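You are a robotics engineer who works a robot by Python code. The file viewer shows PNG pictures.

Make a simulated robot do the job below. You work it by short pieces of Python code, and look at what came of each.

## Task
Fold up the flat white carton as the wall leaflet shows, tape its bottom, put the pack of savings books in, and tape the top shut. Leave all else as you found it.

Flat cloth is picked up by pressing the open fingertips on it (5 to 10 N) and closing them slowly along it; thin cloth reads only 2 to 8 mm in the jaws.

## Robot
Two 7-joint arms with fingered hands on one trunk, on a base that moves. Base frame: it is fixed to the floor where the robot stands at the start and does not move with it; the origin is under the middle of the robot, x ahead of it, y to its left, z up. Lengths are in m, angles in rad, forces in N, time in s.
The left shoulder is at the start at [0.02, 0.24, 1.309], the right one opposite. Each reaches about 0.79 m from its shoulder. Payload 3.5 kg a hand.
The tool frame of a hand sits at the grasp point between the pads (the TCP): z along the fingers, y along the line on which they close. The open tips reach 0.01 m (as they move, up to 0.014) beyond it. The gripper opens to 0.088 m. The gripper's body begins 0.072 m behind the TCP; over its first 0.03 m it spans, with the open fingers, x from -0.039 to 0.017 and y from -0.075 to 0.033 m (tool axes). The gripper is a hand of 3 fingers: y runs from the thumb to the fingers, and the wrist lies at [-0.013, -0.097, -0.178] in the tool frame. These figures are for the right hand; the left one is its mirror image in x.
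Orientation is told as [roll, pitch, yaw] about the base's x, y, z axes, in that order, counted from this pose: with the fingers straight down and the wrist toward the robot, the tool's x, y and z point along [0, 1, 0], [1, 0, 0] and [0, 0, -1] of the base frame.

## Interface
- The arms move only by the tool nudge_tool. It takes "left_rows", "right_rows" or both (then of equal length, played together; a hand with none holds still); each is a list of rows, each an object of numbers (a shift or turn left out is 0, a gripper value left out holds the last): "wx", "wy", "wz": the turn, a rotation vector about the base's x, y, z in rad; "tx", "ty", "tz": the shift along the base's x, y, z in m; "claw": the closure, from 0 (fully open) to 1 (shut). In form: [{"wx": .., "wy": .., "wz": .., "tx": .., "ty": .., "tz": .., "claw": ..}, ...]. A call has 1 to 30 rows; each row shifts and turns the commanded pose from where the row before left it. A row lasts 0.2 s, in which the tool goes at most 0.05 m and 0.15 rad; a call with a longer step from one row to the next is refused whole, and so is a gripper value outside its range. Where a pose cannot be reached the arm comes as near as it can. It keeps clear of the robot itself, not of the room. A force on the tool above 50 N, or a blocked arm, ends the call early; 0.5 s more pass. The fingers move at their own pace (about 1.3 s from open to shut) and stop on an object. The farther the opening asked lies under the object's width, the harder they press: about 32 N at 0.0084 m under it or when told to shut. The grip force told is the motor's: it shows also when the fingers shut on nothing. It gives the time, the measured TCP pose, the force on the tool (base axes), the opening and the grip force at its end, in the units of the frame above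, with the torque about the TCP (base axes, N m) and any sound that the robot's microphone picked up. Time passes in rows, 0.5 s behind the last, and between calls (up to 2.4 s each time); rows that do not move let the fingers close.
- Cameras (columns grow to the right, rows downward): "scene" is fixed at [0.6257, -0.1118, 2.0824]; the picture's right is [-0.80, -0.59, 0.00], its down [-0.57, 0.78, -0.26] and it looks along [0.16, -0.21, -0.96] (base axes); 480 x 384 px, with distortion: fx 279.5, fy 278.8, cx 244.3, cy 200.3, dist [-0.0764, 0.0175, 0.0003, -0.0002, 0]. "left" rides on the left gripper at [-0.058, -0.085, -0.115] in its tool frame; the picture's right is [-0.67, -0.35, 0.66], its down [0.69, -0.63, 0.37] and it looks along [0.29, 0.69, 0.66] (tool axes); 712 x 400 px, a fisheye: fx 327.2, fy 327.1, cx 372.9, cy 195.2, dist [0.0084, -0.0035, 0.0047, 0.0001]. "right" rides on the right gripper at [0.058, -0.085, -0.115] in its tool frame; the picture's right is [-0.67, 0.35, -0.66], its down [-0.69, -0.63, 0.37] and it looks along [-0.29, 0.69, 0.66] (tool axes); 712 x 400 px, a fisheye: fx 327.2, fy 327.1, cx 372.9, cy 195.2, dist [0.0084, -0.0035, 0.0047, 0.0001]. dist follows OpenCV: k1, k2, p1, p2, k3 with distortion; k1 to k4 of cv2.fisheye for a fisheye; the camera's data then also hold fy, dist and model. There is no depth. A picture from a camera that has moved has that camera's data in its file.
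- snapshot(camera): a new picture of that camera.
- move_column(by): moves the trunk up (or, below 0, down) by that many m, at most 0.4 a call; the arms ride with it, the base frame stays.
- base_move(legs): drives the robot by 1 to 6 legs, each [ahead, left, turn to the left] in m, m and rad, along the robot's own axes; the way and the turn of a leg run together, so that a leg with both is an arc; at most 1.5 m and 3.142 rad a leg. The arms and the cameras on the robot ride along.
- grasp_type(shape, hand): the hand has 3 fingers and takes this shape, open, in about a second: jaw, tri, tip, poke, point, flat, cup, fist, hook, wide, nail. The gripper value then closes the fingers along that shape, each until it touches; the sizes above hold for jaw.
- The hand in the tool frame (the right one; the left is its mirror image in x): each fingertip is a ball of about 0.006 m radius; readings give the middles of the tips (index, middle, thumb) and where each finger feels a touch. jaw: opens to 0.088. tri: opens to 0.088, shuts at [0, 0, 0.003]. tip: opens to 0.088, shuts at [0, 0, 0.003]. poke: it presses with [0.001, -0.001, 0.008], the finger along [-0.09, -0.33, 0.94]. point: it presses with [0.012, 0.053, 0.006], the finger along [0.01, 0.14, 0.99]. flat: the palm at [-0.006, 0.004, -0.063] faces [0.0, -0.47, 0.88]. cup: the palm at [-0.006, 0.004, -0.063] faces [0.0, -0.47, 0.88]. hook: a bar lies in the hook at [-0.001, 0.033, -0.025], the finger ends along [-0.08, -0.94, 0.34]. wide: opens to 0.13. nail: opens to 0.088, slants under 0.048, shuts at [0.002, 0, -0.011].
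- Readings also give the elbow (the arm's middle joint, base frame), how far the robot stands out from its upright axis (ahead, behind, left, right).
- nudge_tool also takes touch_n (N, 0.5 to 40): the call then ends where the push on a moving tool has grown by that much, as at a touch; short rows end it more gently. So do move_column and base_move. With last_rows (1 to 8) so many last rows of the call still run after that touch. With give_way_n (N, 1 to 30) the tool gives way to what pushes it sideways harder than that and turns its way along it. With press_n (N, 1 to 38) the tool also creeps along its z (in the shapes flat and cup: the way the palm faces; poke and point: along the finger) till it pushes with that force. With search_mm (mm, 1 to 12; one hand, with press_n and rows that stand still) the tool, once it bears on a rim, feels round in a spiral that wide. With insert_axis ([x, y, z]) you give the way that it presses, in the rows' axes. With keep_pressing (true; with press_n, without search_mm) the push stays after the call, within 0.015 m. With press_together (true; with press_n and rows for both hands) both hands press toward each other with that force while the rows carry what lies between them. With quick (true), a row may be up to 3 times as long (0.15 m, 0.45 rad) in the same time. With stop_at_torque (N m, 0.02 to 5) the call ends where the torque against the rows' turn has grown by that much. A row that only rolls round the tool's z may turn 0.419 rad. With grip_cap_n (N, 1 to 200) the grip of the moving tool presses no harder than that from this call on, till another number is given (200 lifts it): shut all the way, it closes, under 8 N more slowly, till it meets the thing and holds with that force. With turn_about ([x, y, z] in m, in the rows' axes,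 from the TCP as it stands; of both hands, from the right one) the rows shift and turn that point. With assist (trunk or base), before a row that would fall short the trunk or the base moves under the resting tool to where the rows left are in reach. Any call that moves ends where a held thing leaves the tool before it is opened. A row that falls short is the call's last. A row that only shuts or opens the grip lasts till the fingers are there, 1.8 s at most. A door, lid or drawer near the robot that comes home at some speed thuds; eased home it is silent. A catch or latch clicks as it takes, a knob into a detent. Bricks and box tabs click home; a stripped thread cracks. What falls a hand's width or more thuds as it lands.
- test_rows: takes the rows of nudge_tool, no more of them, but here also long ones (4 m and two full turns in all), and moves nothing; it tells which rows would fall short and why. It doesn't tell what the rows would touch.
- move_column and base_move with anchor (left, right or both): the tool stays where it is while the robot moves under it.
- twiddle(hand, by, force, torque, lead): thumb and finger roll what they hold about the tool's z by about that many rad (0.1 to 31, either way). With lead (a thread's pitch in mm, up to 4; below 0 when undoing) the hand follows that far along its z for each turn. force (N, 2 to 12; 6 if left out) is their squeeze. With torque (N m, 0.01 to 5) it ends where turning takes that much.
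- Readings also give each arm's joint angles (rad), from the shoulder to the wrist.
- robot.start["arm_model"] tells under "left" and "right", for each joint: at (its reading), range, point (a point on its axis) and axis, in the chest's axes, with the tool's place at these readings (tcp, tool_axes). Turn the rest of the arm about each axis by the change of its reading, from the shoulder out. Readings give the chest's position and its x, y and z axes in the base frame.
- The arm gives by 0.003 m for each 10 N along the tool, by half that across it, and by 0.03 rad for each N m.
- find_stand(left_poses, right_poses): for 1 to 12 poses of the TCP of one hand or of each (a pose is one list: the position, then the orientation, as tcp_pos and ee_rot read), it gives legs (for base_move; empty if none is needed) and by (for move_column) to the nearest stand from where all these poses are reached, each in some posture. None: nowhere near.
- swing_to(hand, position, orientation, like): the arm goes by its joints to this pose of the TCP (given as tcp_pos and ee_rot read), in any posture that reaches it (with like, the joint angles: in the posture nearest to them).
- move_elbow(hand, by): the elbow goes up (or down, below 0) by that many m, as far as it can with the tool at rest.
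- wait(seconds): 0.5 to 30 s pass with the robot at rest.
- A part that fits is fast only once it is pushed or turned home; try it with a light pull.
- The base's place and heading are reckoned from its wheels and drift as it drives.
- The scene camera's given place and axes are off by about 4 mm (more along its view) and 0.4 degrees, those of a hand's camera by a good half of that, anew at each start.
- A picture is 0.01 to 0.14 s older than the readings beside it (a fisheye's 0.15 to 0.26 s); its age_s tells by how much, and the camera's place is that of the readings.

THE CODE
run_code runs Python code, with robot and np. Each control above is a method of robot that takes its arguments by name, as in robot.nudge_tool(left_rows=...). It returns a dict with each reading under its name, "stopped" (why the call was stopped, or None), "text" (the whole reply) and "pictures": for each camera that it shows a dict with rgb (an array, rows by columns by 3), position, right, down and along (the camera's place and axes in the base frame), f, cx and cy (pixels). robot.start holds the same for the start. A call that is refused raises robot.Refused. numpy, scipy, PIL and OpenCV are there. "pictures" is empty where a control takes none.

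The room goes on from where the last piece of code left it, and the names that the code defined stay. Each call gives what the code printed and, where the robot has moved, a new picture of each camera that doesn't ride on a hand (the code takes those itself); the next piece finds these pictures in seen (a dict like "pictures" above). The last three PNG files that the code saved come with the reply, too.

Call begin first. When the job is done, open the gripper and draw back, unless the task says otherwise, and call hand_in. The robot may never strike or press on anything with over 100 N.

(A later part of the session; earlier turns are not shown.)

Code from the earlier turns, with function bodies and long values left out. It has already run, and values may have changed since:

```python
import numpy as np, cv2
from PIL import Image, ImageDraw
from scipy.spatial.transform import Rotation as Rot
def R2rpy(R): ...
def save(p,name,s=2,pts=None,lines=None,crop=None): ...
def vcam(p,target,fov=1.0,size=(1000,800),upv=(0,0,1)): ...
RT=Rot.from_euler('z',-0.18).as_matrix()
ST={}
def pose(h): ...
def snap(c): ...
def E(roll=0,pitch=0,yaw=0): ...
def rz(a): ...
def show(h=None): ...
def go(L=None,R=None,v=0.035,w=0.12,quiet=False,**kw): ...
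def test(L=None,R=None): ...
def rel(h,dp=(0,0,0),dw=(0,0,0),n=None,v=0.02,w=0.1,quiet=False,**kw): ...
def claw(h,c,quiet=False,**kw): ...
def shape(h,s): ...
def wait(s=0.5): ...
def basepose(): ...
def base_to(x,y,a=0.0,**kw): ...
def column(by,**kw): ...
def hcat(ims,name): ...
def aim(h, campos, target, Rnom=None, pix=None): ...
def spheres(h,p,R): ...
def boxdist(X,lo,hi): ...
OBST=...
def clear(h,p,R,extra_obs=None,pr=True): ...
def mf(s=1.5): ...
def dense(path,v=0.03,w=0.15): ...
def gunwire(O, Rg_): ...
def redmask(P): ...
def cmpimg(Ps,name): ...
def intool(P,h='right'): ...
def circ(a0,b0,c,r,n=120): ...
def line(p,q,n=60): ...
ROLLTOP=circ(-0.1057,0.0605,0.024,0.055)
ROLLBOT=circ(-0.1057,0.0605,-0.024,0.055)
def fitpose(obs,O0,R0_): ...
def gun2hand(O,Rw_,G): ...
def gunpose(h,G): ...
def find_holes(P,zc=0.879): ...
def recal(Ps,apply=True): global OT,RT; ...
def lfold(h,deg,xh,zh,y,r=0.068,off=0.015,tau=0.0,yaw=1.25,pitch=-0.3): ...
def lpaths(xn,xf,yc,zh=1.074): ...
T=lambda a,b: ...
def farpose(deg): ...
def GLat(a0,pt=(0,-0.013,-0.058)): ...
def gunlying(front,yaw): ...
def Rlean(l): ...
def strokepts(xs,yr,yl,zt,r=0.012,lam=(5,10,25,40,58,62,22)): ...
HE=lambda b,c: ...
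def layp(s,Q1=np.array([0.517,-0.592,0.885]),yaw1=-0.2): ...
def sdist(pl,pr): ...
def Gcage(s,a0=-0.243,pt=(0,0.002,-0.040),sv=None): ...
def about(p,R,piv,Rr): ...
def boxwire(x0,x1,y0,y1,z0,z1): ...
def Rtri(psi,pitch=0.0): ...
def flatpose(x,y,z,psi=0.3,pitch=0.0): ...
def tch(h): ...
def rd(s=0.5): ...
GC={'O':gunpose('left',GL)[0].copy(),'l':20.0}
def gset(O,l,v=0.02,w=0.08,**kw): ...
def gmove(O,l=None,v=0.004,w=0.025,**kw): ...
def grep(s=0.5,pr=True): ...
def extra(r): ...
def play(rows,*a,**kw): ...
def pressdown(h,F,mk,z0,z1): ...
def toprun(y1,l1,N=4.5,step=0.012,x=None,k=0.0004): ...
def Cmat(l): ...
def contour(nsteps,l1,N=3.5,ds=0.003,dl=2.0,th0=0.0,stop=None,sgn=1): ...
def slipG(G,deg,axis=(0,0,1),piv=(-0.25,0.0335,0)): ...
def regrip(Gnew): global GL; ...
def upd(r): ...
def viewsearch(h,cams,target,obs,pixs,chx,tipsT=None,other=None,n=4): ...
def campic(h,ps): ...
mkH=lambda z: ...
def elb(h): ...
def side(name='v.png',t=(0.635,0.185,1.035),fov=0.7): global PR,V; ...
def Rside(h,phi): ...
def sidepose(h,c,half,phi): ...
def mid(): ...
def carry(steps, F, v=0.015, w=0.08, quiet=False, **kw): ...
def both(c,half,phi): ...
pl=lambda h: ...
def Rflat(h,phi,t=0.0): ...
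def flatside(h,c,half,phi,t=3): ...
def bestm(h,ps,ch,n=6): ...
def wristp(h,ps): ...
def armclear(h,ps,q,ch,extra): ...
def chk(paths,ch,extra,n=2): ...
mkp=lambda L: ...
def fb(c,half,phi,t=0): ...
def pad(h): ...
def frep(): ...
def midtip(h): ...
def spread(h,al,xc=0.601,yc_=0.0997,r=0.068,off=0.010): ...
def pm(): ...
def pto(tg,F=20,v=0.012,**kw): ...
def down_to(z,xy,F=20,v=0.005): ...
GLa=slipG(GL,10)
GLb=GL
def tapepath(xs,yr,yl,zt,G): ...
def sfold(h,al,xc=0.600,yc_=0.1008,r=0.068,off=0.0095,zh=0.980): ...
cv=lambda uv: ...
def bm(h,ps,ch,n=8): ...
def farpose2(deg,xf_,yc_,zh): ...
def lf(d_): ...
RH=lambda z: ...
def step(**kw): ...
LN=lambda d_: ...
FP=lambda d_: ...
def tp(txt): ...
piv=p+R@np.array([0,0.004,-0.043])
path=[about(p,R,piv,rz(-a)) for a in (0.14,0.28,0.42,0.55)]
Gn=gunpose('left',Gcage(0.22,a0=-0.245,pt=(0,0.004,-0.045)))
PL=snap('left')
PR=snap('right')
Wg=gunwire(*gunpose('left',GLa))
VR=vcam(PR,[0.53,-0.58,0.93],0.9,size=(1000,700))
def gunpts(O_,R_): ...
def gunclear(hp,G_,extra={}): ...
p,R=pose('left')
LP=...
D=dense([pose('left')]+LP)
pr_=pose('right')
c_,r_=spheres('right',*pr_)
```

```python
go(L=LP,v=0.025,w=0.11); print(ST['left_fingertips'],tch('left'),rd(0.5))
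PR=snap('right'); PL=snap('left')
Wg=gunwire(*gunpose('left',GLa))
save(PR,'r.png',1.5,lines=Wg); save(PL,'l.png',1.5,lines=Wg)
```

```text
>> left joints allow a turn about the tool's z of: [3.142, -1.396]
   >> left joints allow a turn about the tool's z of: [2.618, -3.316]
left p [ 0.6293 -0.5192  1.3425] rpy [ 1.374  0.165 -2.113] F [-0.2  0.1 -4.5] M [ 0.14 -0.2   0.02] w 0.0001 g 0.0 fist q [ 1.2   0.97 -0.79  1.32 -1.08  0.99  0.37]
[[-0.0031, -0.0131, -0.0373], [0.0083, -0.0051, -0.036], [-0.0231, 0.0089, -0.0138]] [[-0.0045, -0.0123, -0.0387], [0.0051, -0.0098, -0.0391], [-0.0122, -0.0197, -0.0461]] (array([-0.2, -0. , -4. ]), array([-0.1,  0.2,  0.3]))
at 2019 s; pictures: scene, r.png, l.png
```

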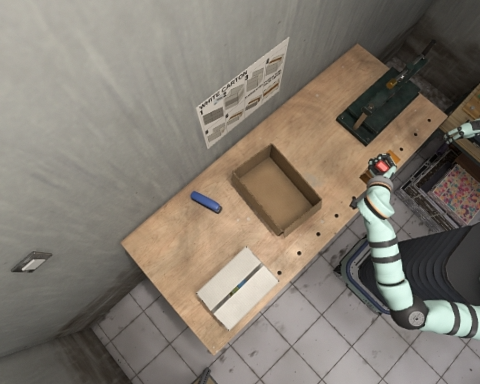

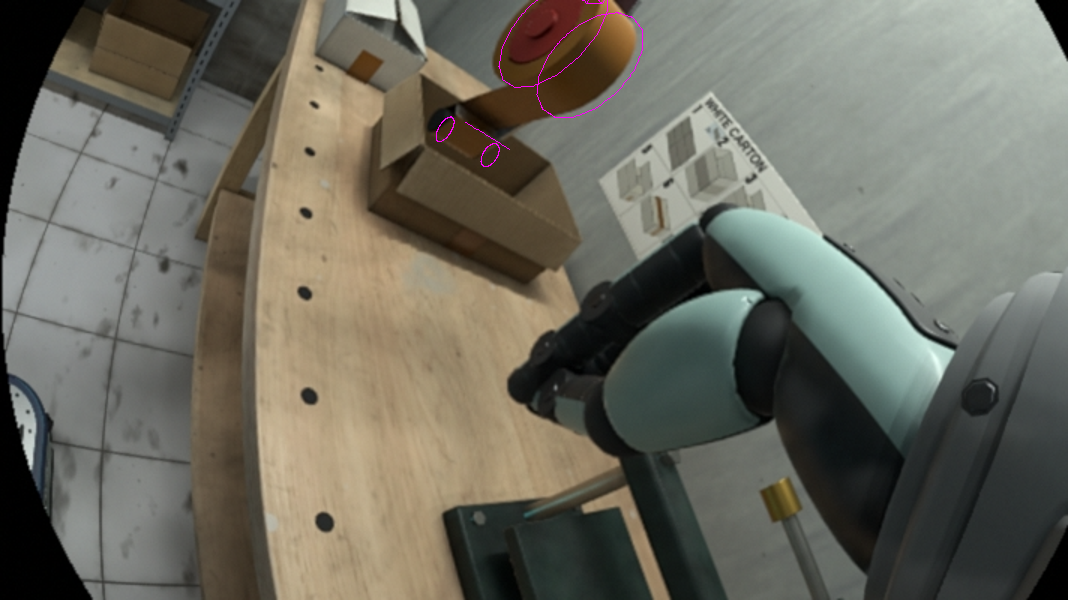

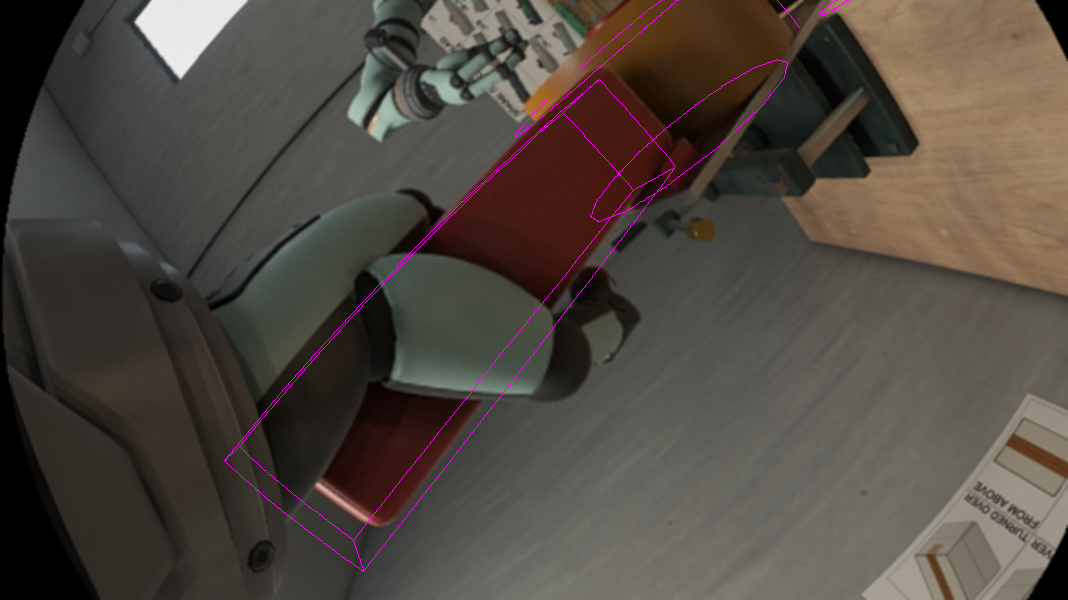

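```python
GL=GLa; GC['O']=np.array([0.58,-0.58,1.12]); GC['l']=30
tgt=np.array([0.575,-0.59,1.18])
gobs={'gun':([0.53,-0.68,1.09],[0.66,-0.45,1.42])}
cams=[np.array(c_) for c_ in ([0.36,-0.72,1.22],[0.38,-0.78,1.2],[0.36,-0.68,1.25])]
o=viewsearch('right',cams,tgt,gobs,[(230,190),(300,120)],None,other=pose('left'))
for r_ in o[:8]: print(r_[:5],np.round(r_[5][0],3),np.round(R2rpy(r_[5][1]),2))
print(np.round(PR['position'],3))
```

```text
(np.float64(0.65), 0.063, array([ 0.38, -0.78,  1.2 ]), (300, 120), np.float64(1.0)) [ 0.488 -0.699  1.125] [ 1.   -0.35  0.13]
(np.float64(0.62), 0.061, array([ 0.38, -0.78,  1.2 ]), (300, 120), np.float64(2.0)) [ 0.445 -0.653  1.14 ] [1.76 0.32 0.04]
(np.float64(0.61), 0.063, array([ 0.38, -0.78,  1.2 ]), (300, 120), np.float64(0.5)) [ 0.509 -0.719  1.141] [ 0.52 -0.6   0.4 ]
(np.float64(0.61), 0.059, array([ 0.38, -0.78,  1.2 ]), (300, 120), np.float64(1.5)) [ 0.465 -0.675  1.124] [ 1.39 -0.02  0.02]
(np.float64(0.58), 0.089, array([ 0.38, -0.78,  1.2 ]), (230, 190), np.float64(1.0)) [ 0.51  -0.718  1.143] [ 1.2  -0.39 -0.2 ]
(np.float64(0.56), 0.085, array([ 0.38, -0.78,  1.2 ]), (230, 190), np.float64(0.5)) [ 0.523 -0.729  1.171] [ 0.8  -0.77  0.06]
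(np.float64(0.56), 0.082, array([ 0.38, -0.78,  1.2 ]), (230, 190), np.float64(1.5)) [ 0.489 -0.699  1.127] [ 1.46  0.04 -0.28]
(np.float64(0.56), 0.092, array([ 0.36, -0.68,  1.25]), (300, 120), np.float64(-3.0)) [ 0.469 -0.571  1.243] [-2.86  1.03  0.63]
[ 0.355 -0.917  1.284]
at 2019 s; pictures: none, as the robot has not moved
```

```python
v1=aim('right',[0.42,-0.86,1.24],tgt,pix=(230,170)); v2=aim('right',[0.35,-0.72,1.22],tgt,pix=(230,190))
for v_ in (v1,v2): print(np.round(v_[0],3),np.round(R2rpy(v_[1]),2),clear('right',*v_,extra_obs=gobs,pr=False),boxdist(v_[0][None],*map(np.array,gobs['gun'])),sdist(pose('left'),v_))
test(R=[v1,v2])
go(R=[v1],v=0.02,touch_n=4,quiet=True); wait(0.7); Pa=snap('right')
go(R=[v2],v=0.02,touch_n=4,quiet=True); wait(0.7); Pb=snap('right')
Va=vcam(Pa,tgt,0.8,size=(900,900)); Vb=vcam(Pb,tgt,0.9,size=(900,900))
Wg=gunwire(*gunpose('left',GL))
save(Va,'a.png',1); save(Vb,'b.png',1)
```

```text
[ 0.548 -0.777  1.219] [ 0.1  -0.81  0.88] (0.111, 'gun', 'knuckle') [0.0966] (np.float64(0.281), 'knuckle', 'knuckle')
[ 0.503 -0.7    1.226] [-0.27 -0.89  0.73] (0.058, 'gun', 'knuckle') [0.0338] (np.float64(0.207), 'knuckle', 'knuckle')
TEST 4 every row is in reach
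right fingertips at the last pose, as now bent (base frame): [[0.328, -0.813, 1.223], [0.335, -0.826, 1.228], [0.33, -0.82, 1.227]]
at 2031 s; pictures: scene, a.png, b.png
```

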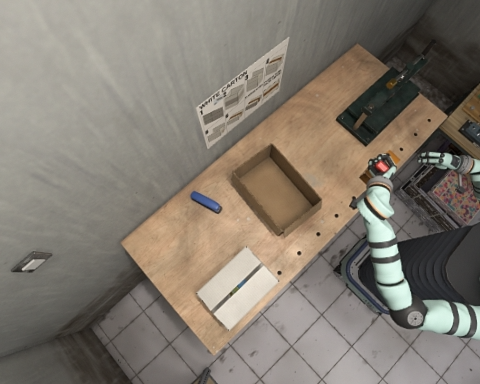

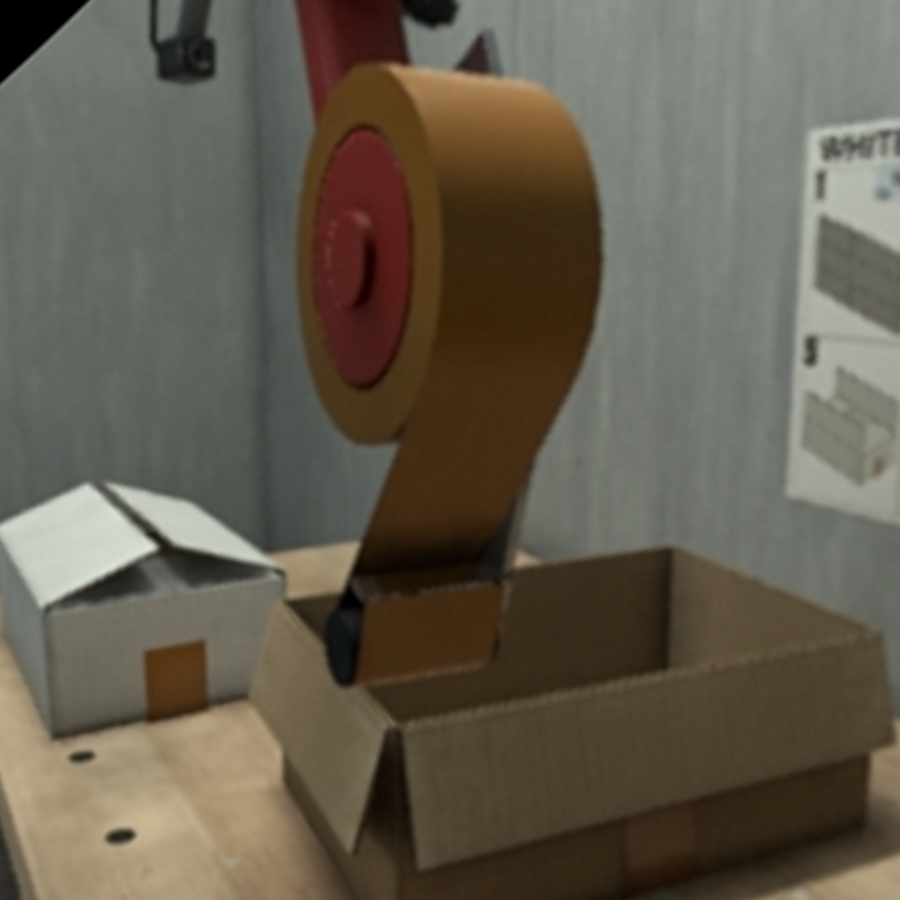

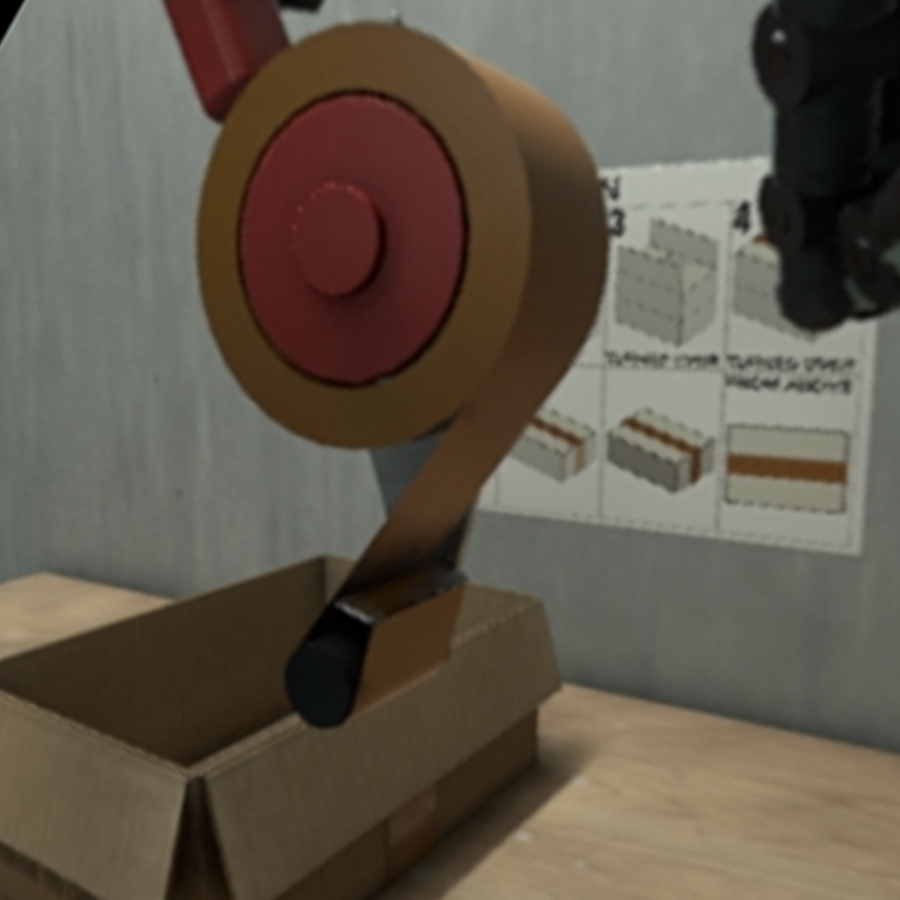

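```python
obs=[(Va,[0,0,0.027],np.array([341,647.])),(Vb,[0,0,0.027],np.array([320,683.])),
     (Va,[-0.0116,0.0234,0.026],np.array([362,597.])),(Va,[-0.0116,0.0234,-0.026],np.array([504,582.])),
     (Vb,[-0.0116,0.0234,0.026],np.array([368,617.])),(Vb,[-0.0116,0.0234,-0.026],np.array([466,580.]))]
obs+=[(Va,ROLLTOP,np.array(u,float)) for u in [(380,63),(440,250),(375,443),(297,250),(425,130),(428,360),(310,160),(312,360)]]
obs+=[(Va,ROLLBOT,np.array(u,float)) for u in [(601,250),(575,125)]]
obs+=[(Vb,ROLLTOP,np.array(u,float)) for u in [(380,22),(530,230),(362,447),(197,260),(232,110),(495,105),(500,350),(240,385)]]
obs+=[(Vb,ROLLBOT,np.array(u,float)) for u in [(608,240),(585,145)]]
Of,Rf_=fitpose(obs,*gunpose('left',GL))
p,R=pose('left'); Gn=(R.T@(Of-p),R.T@Rf_); print(Of,np.round(Rf_,3)); print(Gn, np.degrees(Rot.from_matrix(Gn[1].T@GLa[1]).as_rotvec()))
Wg=gunwire(Of,Rf_)
save(Va,'a.png',1,lines=Wg); save(Vb,'b.png',1,lines=Wg)
```

```text
res [-1.1 -0.8  0.5  0.  -0.7 -0.7  1.4 -1.7 -0.1  1.   0.3 -0.4 -0.5 -0.2  0.4  0.1 -0.2  0.3 -0.9 -1.   0.3 -0.3  1.   0.5 -1.1  0.6  1.  -0.5  0.   0.  -0.1
  0.5]
[ 0.5762 -0.5641  1.1139] [[-0.052 -0.029 -0.998]
 [-0.457 -0.888  0.05 ]
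 [-0.888  0.458  0.033]]
(array([-0.2145,  0.1042,  0.0201]), array([[-0.7563,  0.6511, -0.0633],
       [ 0.5566,  0.6913,  0.4607],
       [ 0.3437,  0.3132, -0.8853]])) [-1.1909  3.0977  2.3901]
at 2031 s; pictures: a.png, b.png
```

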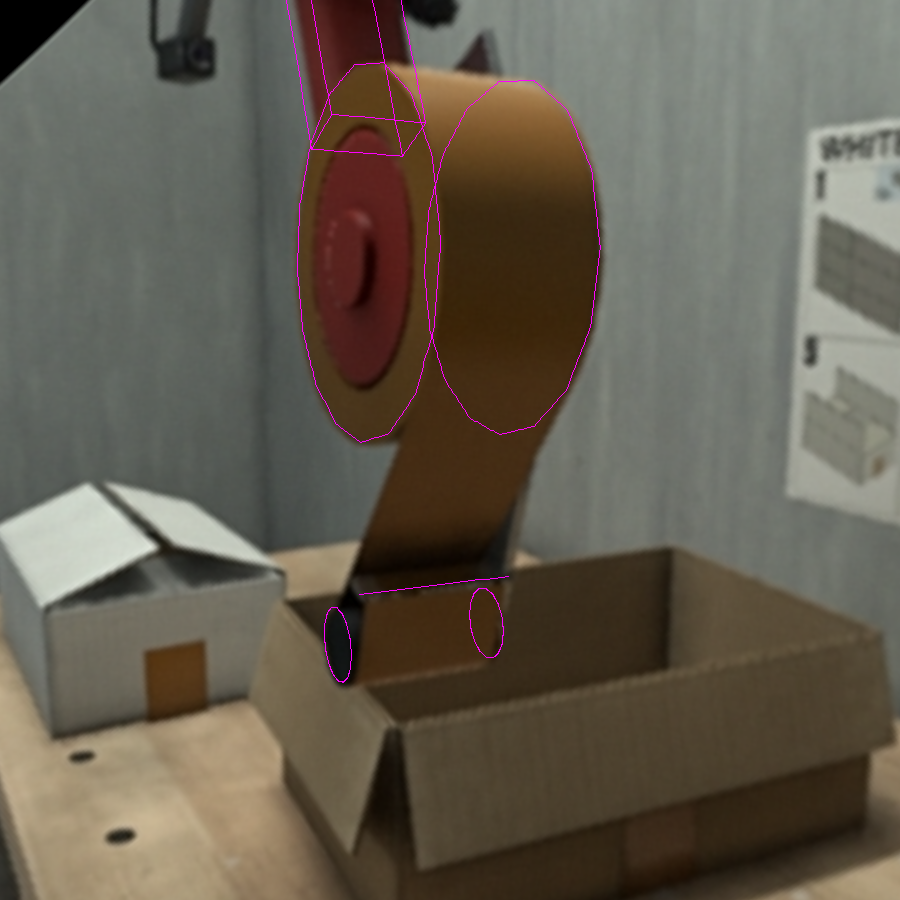

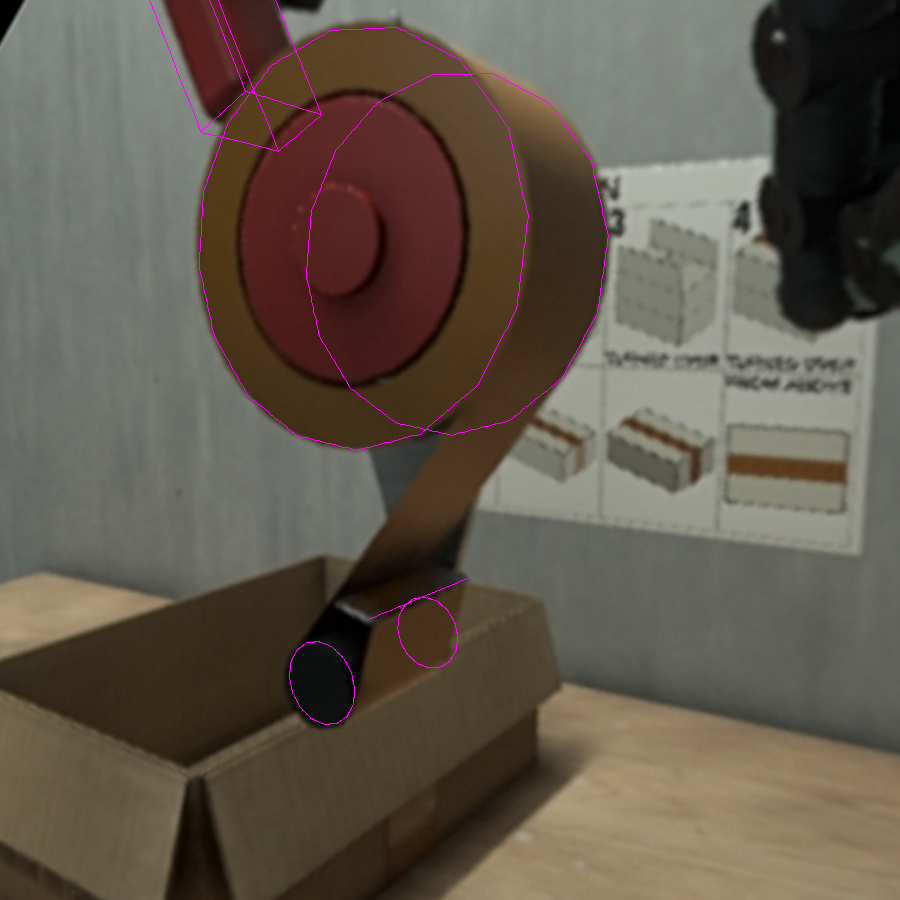

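```python
regrip(Gn); GLfit=Gn
bp,ba=basepose()
go(R=[(np.array([0.44,bp[1]-0.26,1.18]),E(0,-0.3,0.9))],v=0.025,touch_n=4,quiet=True)
test(L=[gun2hand([0.56,-0.32,1.12],Rlean(20),GL)])
gset([0.56,-0.32,1.12],20,v=0.02); print(elb('left'))
base_to(0.01,-0.32,0.0,anchor='left'); print(ST['stopped']); show(); print(gunpose('left',GL)[0])
```

```text
GC {'O': array([ 0.574 , -0.5683,  1.1146]), 'l': 27.575500904508285}
TEST 2 every row is in reach
left fingertips at the last pose, as now bent (base frame): [[0.514, -0.427, 1.362], [0.51, -0.436, 1.37], [0.518, -0.449, 1.332]]
[ 0.211 -0.194  1.361]
base (array([ 0.0091, -0.3181]), np.float64(-0.006782500272222658)) [0.592, 0.264, 0.457, 0.57]
None
left p [ 0.6055 -0.2958  1.3523] rpy [ 1.341  0.289 -2.073] F [ 0.   0.2 -4.8] M [ 0.13 -0.12  0.01] w 0.0001 g 0.0 fist q [ 1.4   0.9  -1.01  1.57 -1.5   0.67  1.07]
right p [ 0.4385 -0.5886  1.1809] rpy [-0.003 -0.304  0.875] F [-0.1 -0.3  0.2] M [-0.03  0.    0.02] w 0.0001 g 10.0 jaw q [ 0.26  1.02  0.04  2.04  1.91 -1.36  0.02]
[ 0.561  -0.3159  1.118 ]
at 2056 s; pictures: scene
```

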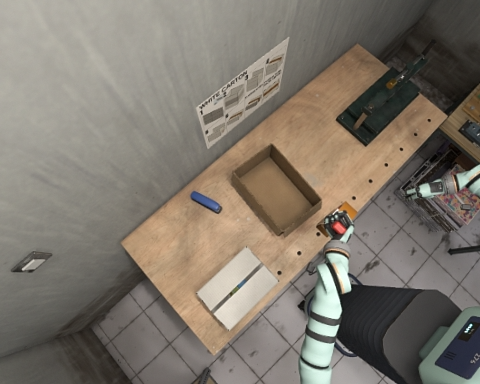

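```python
gset([0.57,0.03,1.12],20,v=0.02); print(elb('left'))
base_to(0.03,0.015,0.0,anchor='left'); print(ST['stopped']); print(elb('left'))
gset([0.62,0.03,1.11],20,v=0.02)
base_to(0.075,0.015,0.0,anchor='left'); print(ST['stopped']); show(); print(elb('left'))
go(R=[(np.array([0.55,-0.20,1.12]),E(0,-0.3,0.9))],v=0.02,touch_n=4,quiet=True)
wait(1.0); PR=snap('right'); PL=snap('left')
for P_ in (PL,PR): print(np.round(find_holes(P_),4))
W=boxwire(0.533,0.719,-0.080,0.184,0.88,0.9855)
save(PR,'r.png',1.5,lines=W+gunwire(*gunpose('left',GL))); save(PL,'l.png',1.5,lines=W)
```

```text
[0.222 0.165 1.36 ]
   >> STOP stopped in leg 1: the robot was blocked (left hand on something outside, ahead, 1.37 m up); the commanded pose is now the measured one | stopped in leg 1: the robot was blocked (left hand on something outside, ahead, 1.37 m up); the commanded pose is now the measured one
base (array([ 0.0205, -0.1785]), np.float64(-0.00878250027222266)) [0.59, 0.262, 0.542, 0.572]
stopped in leg 1: the robot was blocked (left hand on something outside, ahead, 1.37 m up); the commanded pose is now the measured one
[0.24  0.295 1.355]
   >> STOP stopped in leg 1: the robot was blocked (left hand on something outside, ahead, 1.36 m up); the commanded pose is now the measured one | stopped in leg 1: the robot was blocked (left hand on something outside, ahead, 1.36 m up); the commanded pose is now the measured one
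base (array([ 0.0205, -0.1782]), np.float64(-0.00978250027222266)) [0.591, 0.262, 0.544, 0.57]
stopped in leg 1: the robot was blocked (left hand on something outside, ahead, 1.36 m up); the commanded pose is now the measured one
left p [0.6173 0.049  1.352 ] rpy [ 1.353  0.319 -2.07 ] F [-0.4 -0.3 -3.8] M [ 0.13 -0.2  -0.04] w 0.0001 g 0.0 fist q [ 1.11  1.22 -0.73  1.47 -1.13  1.04  0.36]
right p [ 0.4462 -0.4526  1.1784] rpy [-0.003 -0.304  0.869] F [-0.2 -0.2  0.8] M [-0.01  0.03  0.02] w 0.0001 g 10.0 jaw q [ 0.26  1.02  0.03  2.03  1.91 -1.36  0.02]
[0.242 0.295 1.352]
[]
[[ 0.5434 -0.1204]]
at 2089 s; pictures: scene, r.png, l.png
```

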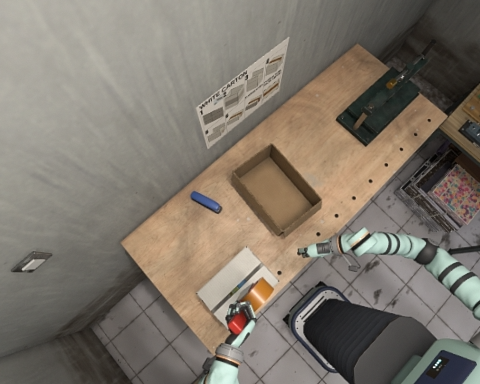

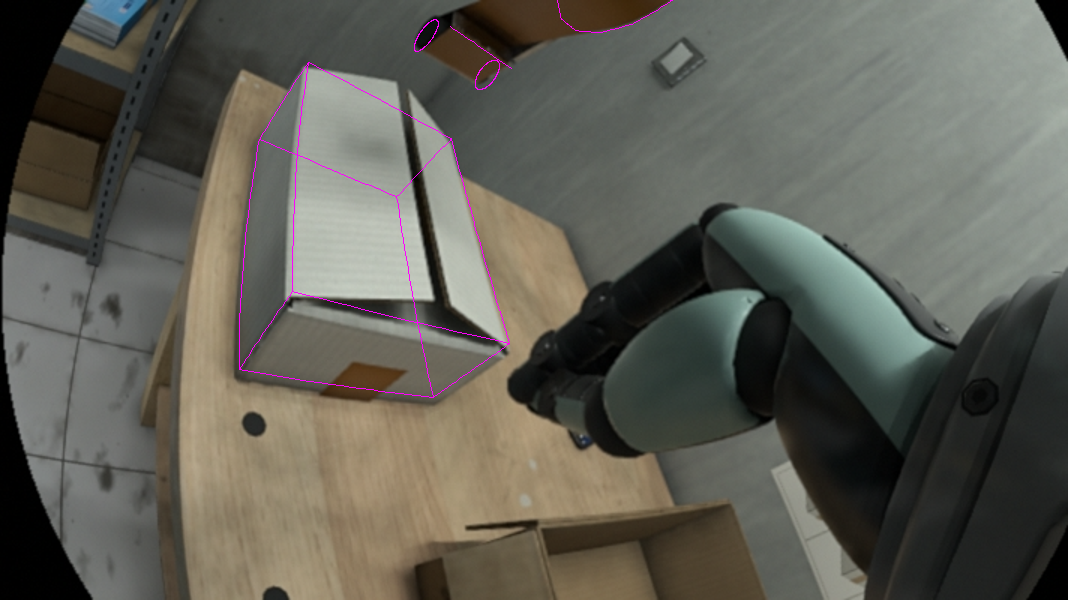

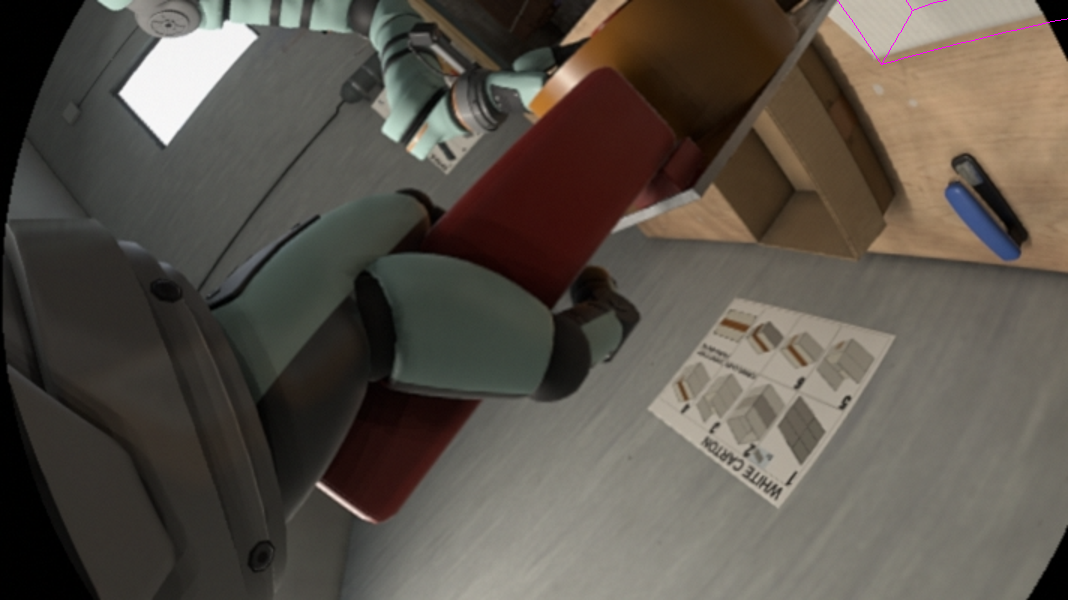

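```python
go(R=[(np.array([0.46,-0.42,1.16]),E(0,-0.3,0.9))],v=0.025,touch_n=4,quiet=True)
gset([0.60,0.06,1.11],0,v=0.02); print(elb('left'),ST['left_fingertips'],tch('left'))
r=upd(robot.base_move(legs=[[0.0,0.19,0.0]],anchor='left')); print(r['stopped'],basepose(),ST['stops so far'])
show(); print(elb('left'))
```

```text
[0.288 0.25  1.392] [[-0.0039, -0.0115, -0.0381], [0.0083, -0.0051, -0.036], [-0.023, 0.0085, -0.0146]] [[-0.0027, -0.011, -0.0387], [0.0054, -0.0087, -0.0392], [-0.0116, -0.0201, -0.0459]]
stopped in leg 1: the robot was blocked (left hand on something outside, ahead, 1.37 m up); the commanded pose is now the measured one (array([ 0.0205, -0.1782]), np.float64(-0.00978250027222266)) 4
left p [0.619  0.05   1.3505] rpy [ 1.361  0.321 -2.066] F [-0.1  0.9 -3.9] M [ 0.12 -0.2   0.04] w 0.0001 g 0.0 fist q [ 1.11  1.22 -0.72  1.47 -1.13  1.03  0.36]
right p [ 0.4583 -0.4196  1.1595] rpy [ 0.    -0.297  0.904] F [ 0.4 -0.7 -0.5] M [0.02 0.02 0.01] w 0.0001 g 9.7 jaw q [ 0.34  0.96 -0.09  2.02  1.82 -1.34  0.03]
[0.243 0.295 1.347]
at 2106 s; pictures: scene
```

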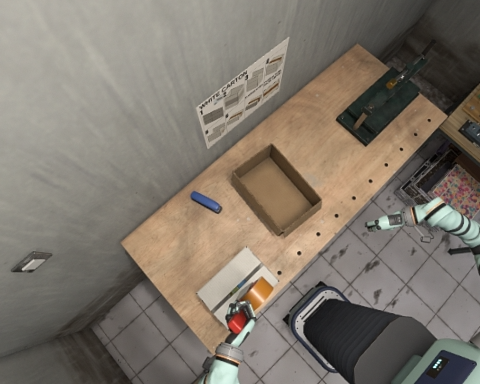

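```python
path=[gun2hand([0.56,-0.15,1.11],Rlean(15),GL),gun2hand([0.56,-0.15,0.899],Rlean(10),GL)]
CART={'carton':([0.528,-0.085,0.88],[0.725,0.187,1.02])}
print([gunclear(hp,GL,CART) for hp in dense([pose('left')]+path)][::2]); test(L=path)
go(L=path[:1],v=0.02,quiet=True); go(L=path[1:],v=0.012,touch_n=2.5,quiet=True); GC['O']=np.array([0.56,-0.15,0.899]); GC['l']=10
wait(0.5); PLa=snap('left'); print(ST['left_fingertips'],tch('left'),rd(0.5))
r=claw('left',1,grip_cap_n=200); wait(2.0); print(ST['left_fingertips'],tch('left'),rd(0.5),ST['left_grip_force'])
PL=snap('left')
hcat([Image.fromarray(PLa['rgb']),Image.fromarray(PL['rgb'])],'c.png')
```

```text
[(0.082, 'carton'), (0.081, 'carton'), (0.08, 'carton'), (0.086, 'carton'), (0.079, 'carton'), (0.054, 'carton'), (0.053, 'carton'), (0.033, 'table')]
TEST 4 every row is in reach
left fingertips at the last pose, as now bent (base frame): [[0.547, -0.306, 1.148], [0.543, -0.317, 1.154], [0.553, -0.323, 1.115]]
[[-0.0032, -0.0121, -0.0385], [0.0079, -0.0052, -0.0382], [-0.023, 0.0085, -0.0146]] [[-0.0035, -0.0119, -0.0394], [0.0062, -0.0095, -0.0394], [-0.0116, -0.0198, -0.045]] (array([-0.1, -0.4, -4.3]), array([-0.1, -0.3, -0. ]))
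   >> left joints allow a turn about the tool's z of: [2.967, -1.92]
left p [ 0.6006 -0.168   1.1331] rpy [ 1.256  0.438 -2.097] F [ 0.2 -0.   0.4] M [ 0.03 -0.18  0.02] w 0.0001 g 0.0 fist q [ 1.15  0.76 -1.25  1.57 -1.84  0.41  1.21]
[[-0.0032, -0.0121, -0.0385], [0.0079, -0.0052, -0.0382], [-0.023, 0.0085, -0.0146]] [[-0.0026, -0.0118, -0.0391], [0.0052, -0.009, -0.0388], [-0.0122, -0.02, -0.045]] (array([-0.1,  0. , -0.2]), array([0.2, 0.1, 0. ])) 0.1
at 2127 s; pictures: scene, c.png
```

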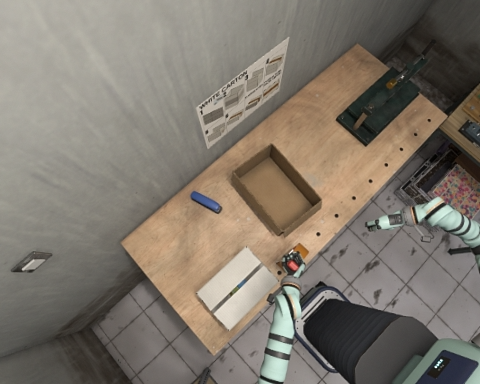

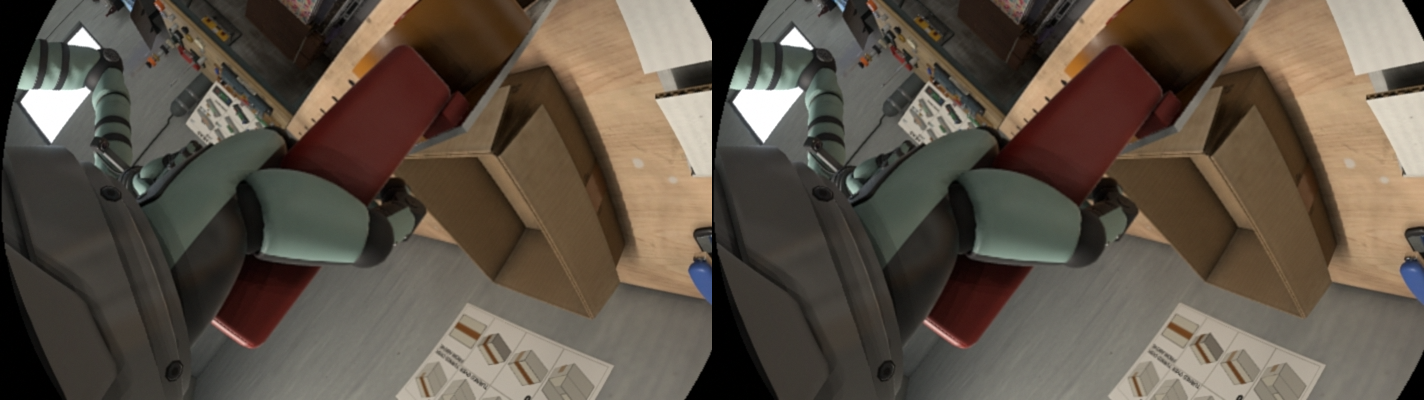

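```python
print(gun2hand([0.56,-0.15,0.899],Rlean(10),GL)[0],gunpose('left',GL)[0])
for k in range(3):
    rel('left',(0,0,0.005),v=0.0025,quiet=True); print(rd(0.7),np.round(RT.T@ST['left_moment'],2),np.round(gunpose('left',GL)[0],4))
v_=aim('right',[0.40,-0.40,1.08],[0.56,-0.15,0.92],pix=(230,190)); print(clear('right',*v_))
go(R=[v_],v=0.02,touch_n=4,quiet=True); wait(0.7); PR=snap('right')
V=vcam(PR,[0.56,-0.16,0.97],0.8,size=(900,900)); save(V,'v.png',1,lines=gunwire(*gunpose('left',GL)))
```

```text
[ 0.6038 -0.171   1.1334] [ 0.5573 -0.1485  0.8981]
(array([-0.1, -0.2, -3.8]), array([0.3, 0.3, 0.2])) [ 0.04 -0.18  0.03] [ 0.559  -0.1498  0.9046]
(array([-0.2, -0.2, -3.7]), array([-0.1,  0.1, -0.2])) [ 0.06 -0.2   0.02] [ 0.5597 -0.1487  0.9088]
(array([ 0.3,  0.1, -4.2]), array([ 0.2, -0.3, -0.1])) [ 0.06 -0.17  0.  ] [ 0.5605 -0.1498  0.9151]
clear right [(0.13, 'brown', 'knuckle'), (0.171, 'table', 'thumbbase'), (0.344, 'green', 'wrist')]
(0.13, 'brown', 'knuckle')
at 2140 s; pictures: scene, v.png
```

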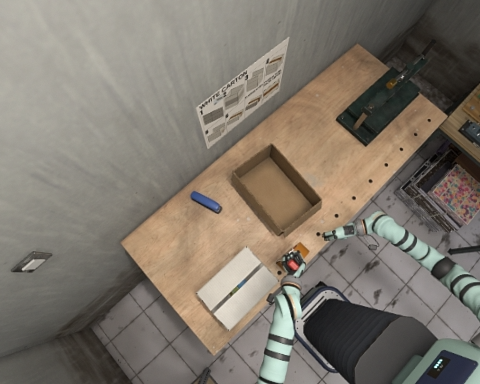

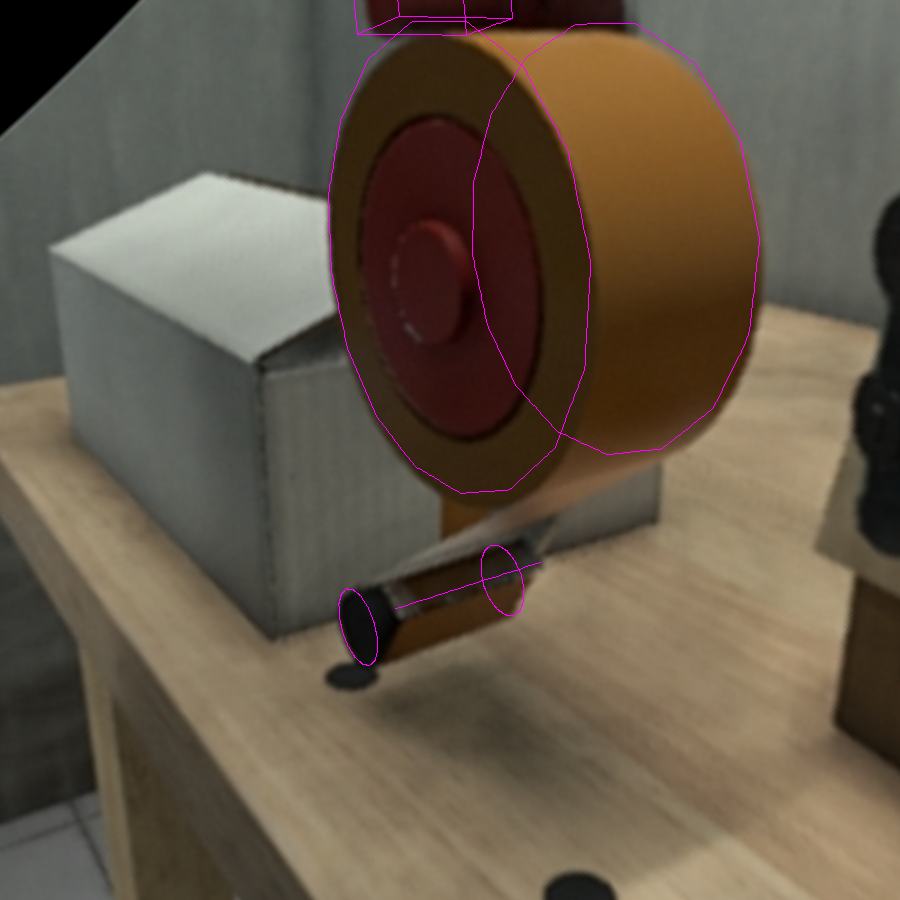

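```python
go(R=[(np.array([0.45,-0.44,1.16]),E(0,-0.3,0.9))],v=0.025,touch_n=4,quiet=True)
gset([0.56,-0.15,1.11],15,v=0.02); gset([0.58,0.03,1.11],15,v=0.02)
r=upd(robot.base_move(legs=[[0.0,0.19,0.0]],anchor='left')); print(r['stopped'],basepose(),ST['stops so far'])
show(); print(elb('left'))
```

```text
None (array([0.0231, 0.0084]), np.float64(-0.010782500272222661)) 4
left p [0.6235 0.0316 1.3436] rpy [ 1.3    0.368 -2.084] F [ 0.4 -0.6 -4.1] M [ 0.11 -0.22  0.04] w 0.0001 g 0.0 fist q [ 1.43  0.87 -1.04  1.53 -1.55  0.74  1.03]
right p [ 0.4514 -0.2492  1.1621] rpy [-0.    -0.299  0.909] F [-0.5  0.3 -0.3] M [ 0.   -0.01 -0.01] w 0.0001 g 9.8 jaw q [ 0.27  1.   -0.04  2.02  1.87 -1.32 -0.03]
[0.324 0.388 1.376]
at 2158 s; pictures: scene
```

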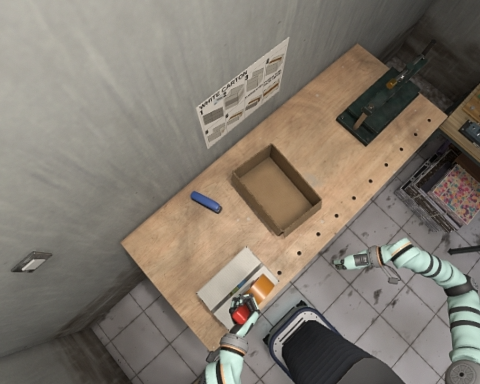

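```python
r=base_to(0.075,0.015,0.0,anchor='left'); print(ST['stopped'])
assert not ST['stopped']
path=[gun2hand([0.585,-0.14,1.09],Rlean(12),GL),gun2hand([0.585,-0.135,0.97],Rlean(10),GL)]
print([gunclear(hp,GL,CART) for hp in dense([pose('left')]+path)][::2])
rp=(np.array([0.47,-0.30,1.10]),E(0,-0.3,0.9))
go(R=[rp],v=0.02,touch_n=4,quiet=True)
print(sdist(path[-1],rp), np.linalg.norm(gunpts(*(lambda hp:(hp[0]+hp[1]@GL[0],hp[1]@GL[1]))(path[-1]))-rp[0],axis=1).min())
gset([0.585,-0.14,1.09],12); gset([0.585,-0.135,0.97],10,v=0.012,touch_n=3)
column(-0.20,anchor='both'); print(ST['stopped']); show(); print(elb('left'),elb('right'))
wait(0.7); PR=snap('right'); print(np.round(find_holes(PR),4))
W=boxwire(0.533,0.719,-0.080,0.184,0.88,0.9855)
save(PR,'r.png',1.5,lines=W+gunwire(*gunpose('left',GL)))
```

```text
base (array([0.0742, 0.0191]), np.float64(-0.0007825002722227081)) [0.55, 0.243, 0.462, 0.565]
None
[(0.075, 'carton'), (0.07, 'carton'), (0.065, 'carton'), (0.067, 'carton'), (0.059, 'carton'), (0.04, 'carton'), (0.038, 'brown')]
(np.float64(0.148), 'knuckle', 'knuckle') 0.11471997705509059
chest [0.0931 0.0141 1.1412] [-0.217, 0.238]
None
left p [ 0.6267 -0.1531  1.2077] rpy [ 1.249  0.445 -2.104] F [ 0.   0.  -3.9] M [ 0.06 -0.21  0.03] w 0.0001 g 0.0 fist q [ 1.96  0.52 -1.14  1.47 -1.99  0.92  1.63]
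right p [ 0.4711 -0.2988  1.1013] rpy [-0.004 -0.305  0.902] F [ 0.2 -0.  -0.4] M [0.01 0.01 0.02] w 0.0001 g 9.8 jaw q [ 0.1   1.4   0.58  2.11  2.4  -1.42  0.08]
[0.437 0.254 1.247] [ 0.16  -0.521  1.097]
[[ 0.5431 -0.1225]
 [ 0.5423 -0.2437]]
at 2178 s; pictures: scene, r.png
```

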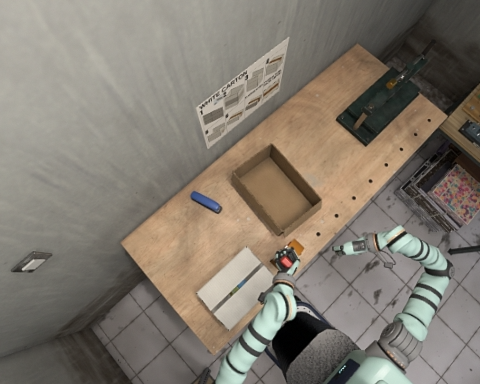

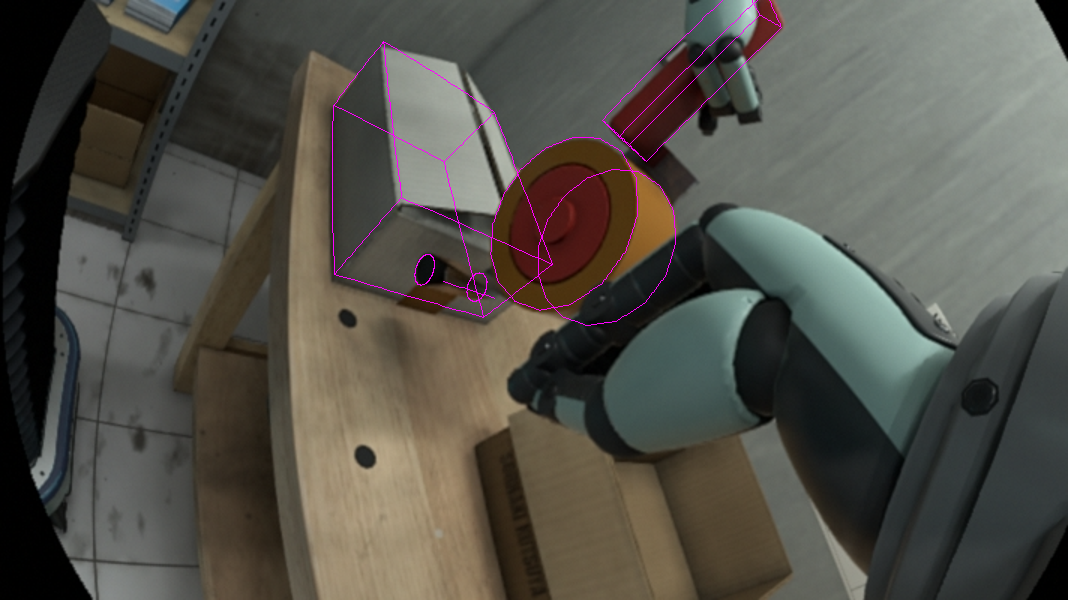

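```python
recal([PR]); PRa=snap('right')
gobs={'gun':([0.55,-0.25,0.94],[0.63,-0.10,1.28]),**CART}
v_=aim('right',[0.37,-0.17,1.10],[0.59,-0.05,0.96],pix=(230,190)); print(np.round(v_[0],3),clear('right',*v_,extra_obs=gobs),sdist(pose('left'),v_))
test(R=[v_])
go(R=[v_],v=0.015,touch_n=4,quiet=True); wait(0.7); PR=snap('right'); print(np.round(find_holes(PR),4))
Va=vcam(PRa,[0.60,0.0,0.95],0.8,size=(1000,800)); Vb=vcam(PR,[0.60,-0.02,0.96],1.1,size=(1000,800))
Wg=gunwire(*gunpose('left',GL))
save(Va,'a.png',1,lines=W+Wg); save(Vb,'b.png',1,lines=W+Wg)
```

```text
holes [[0.543, -0.123], [0.542, -0.244]] rot 0 shift at holes [0.0023 0.0081] resid 0.0006
clear right [(0.038, 'gun', 'knuckle'), (0.114, 'carton', 'knuckle'), (0.174, 'brown', 'knuckle')]
[ 0.518 -0.155  1.059] (0.038, 'gun', 'knuckle') (np.float64(0.078), 'knuckle', 'knuckle')
TEST 2 every row is in reach
right fingertips at the last pose, as now bent (base frame): [[0.485, -0.299, 1.056], [0.493, -0.312, 1.06], [0.488, -0.306, 1.06]]
[[ 0.5419 -0.1158]]
at 2185 s; pictures: scene, a.png, b.png
```

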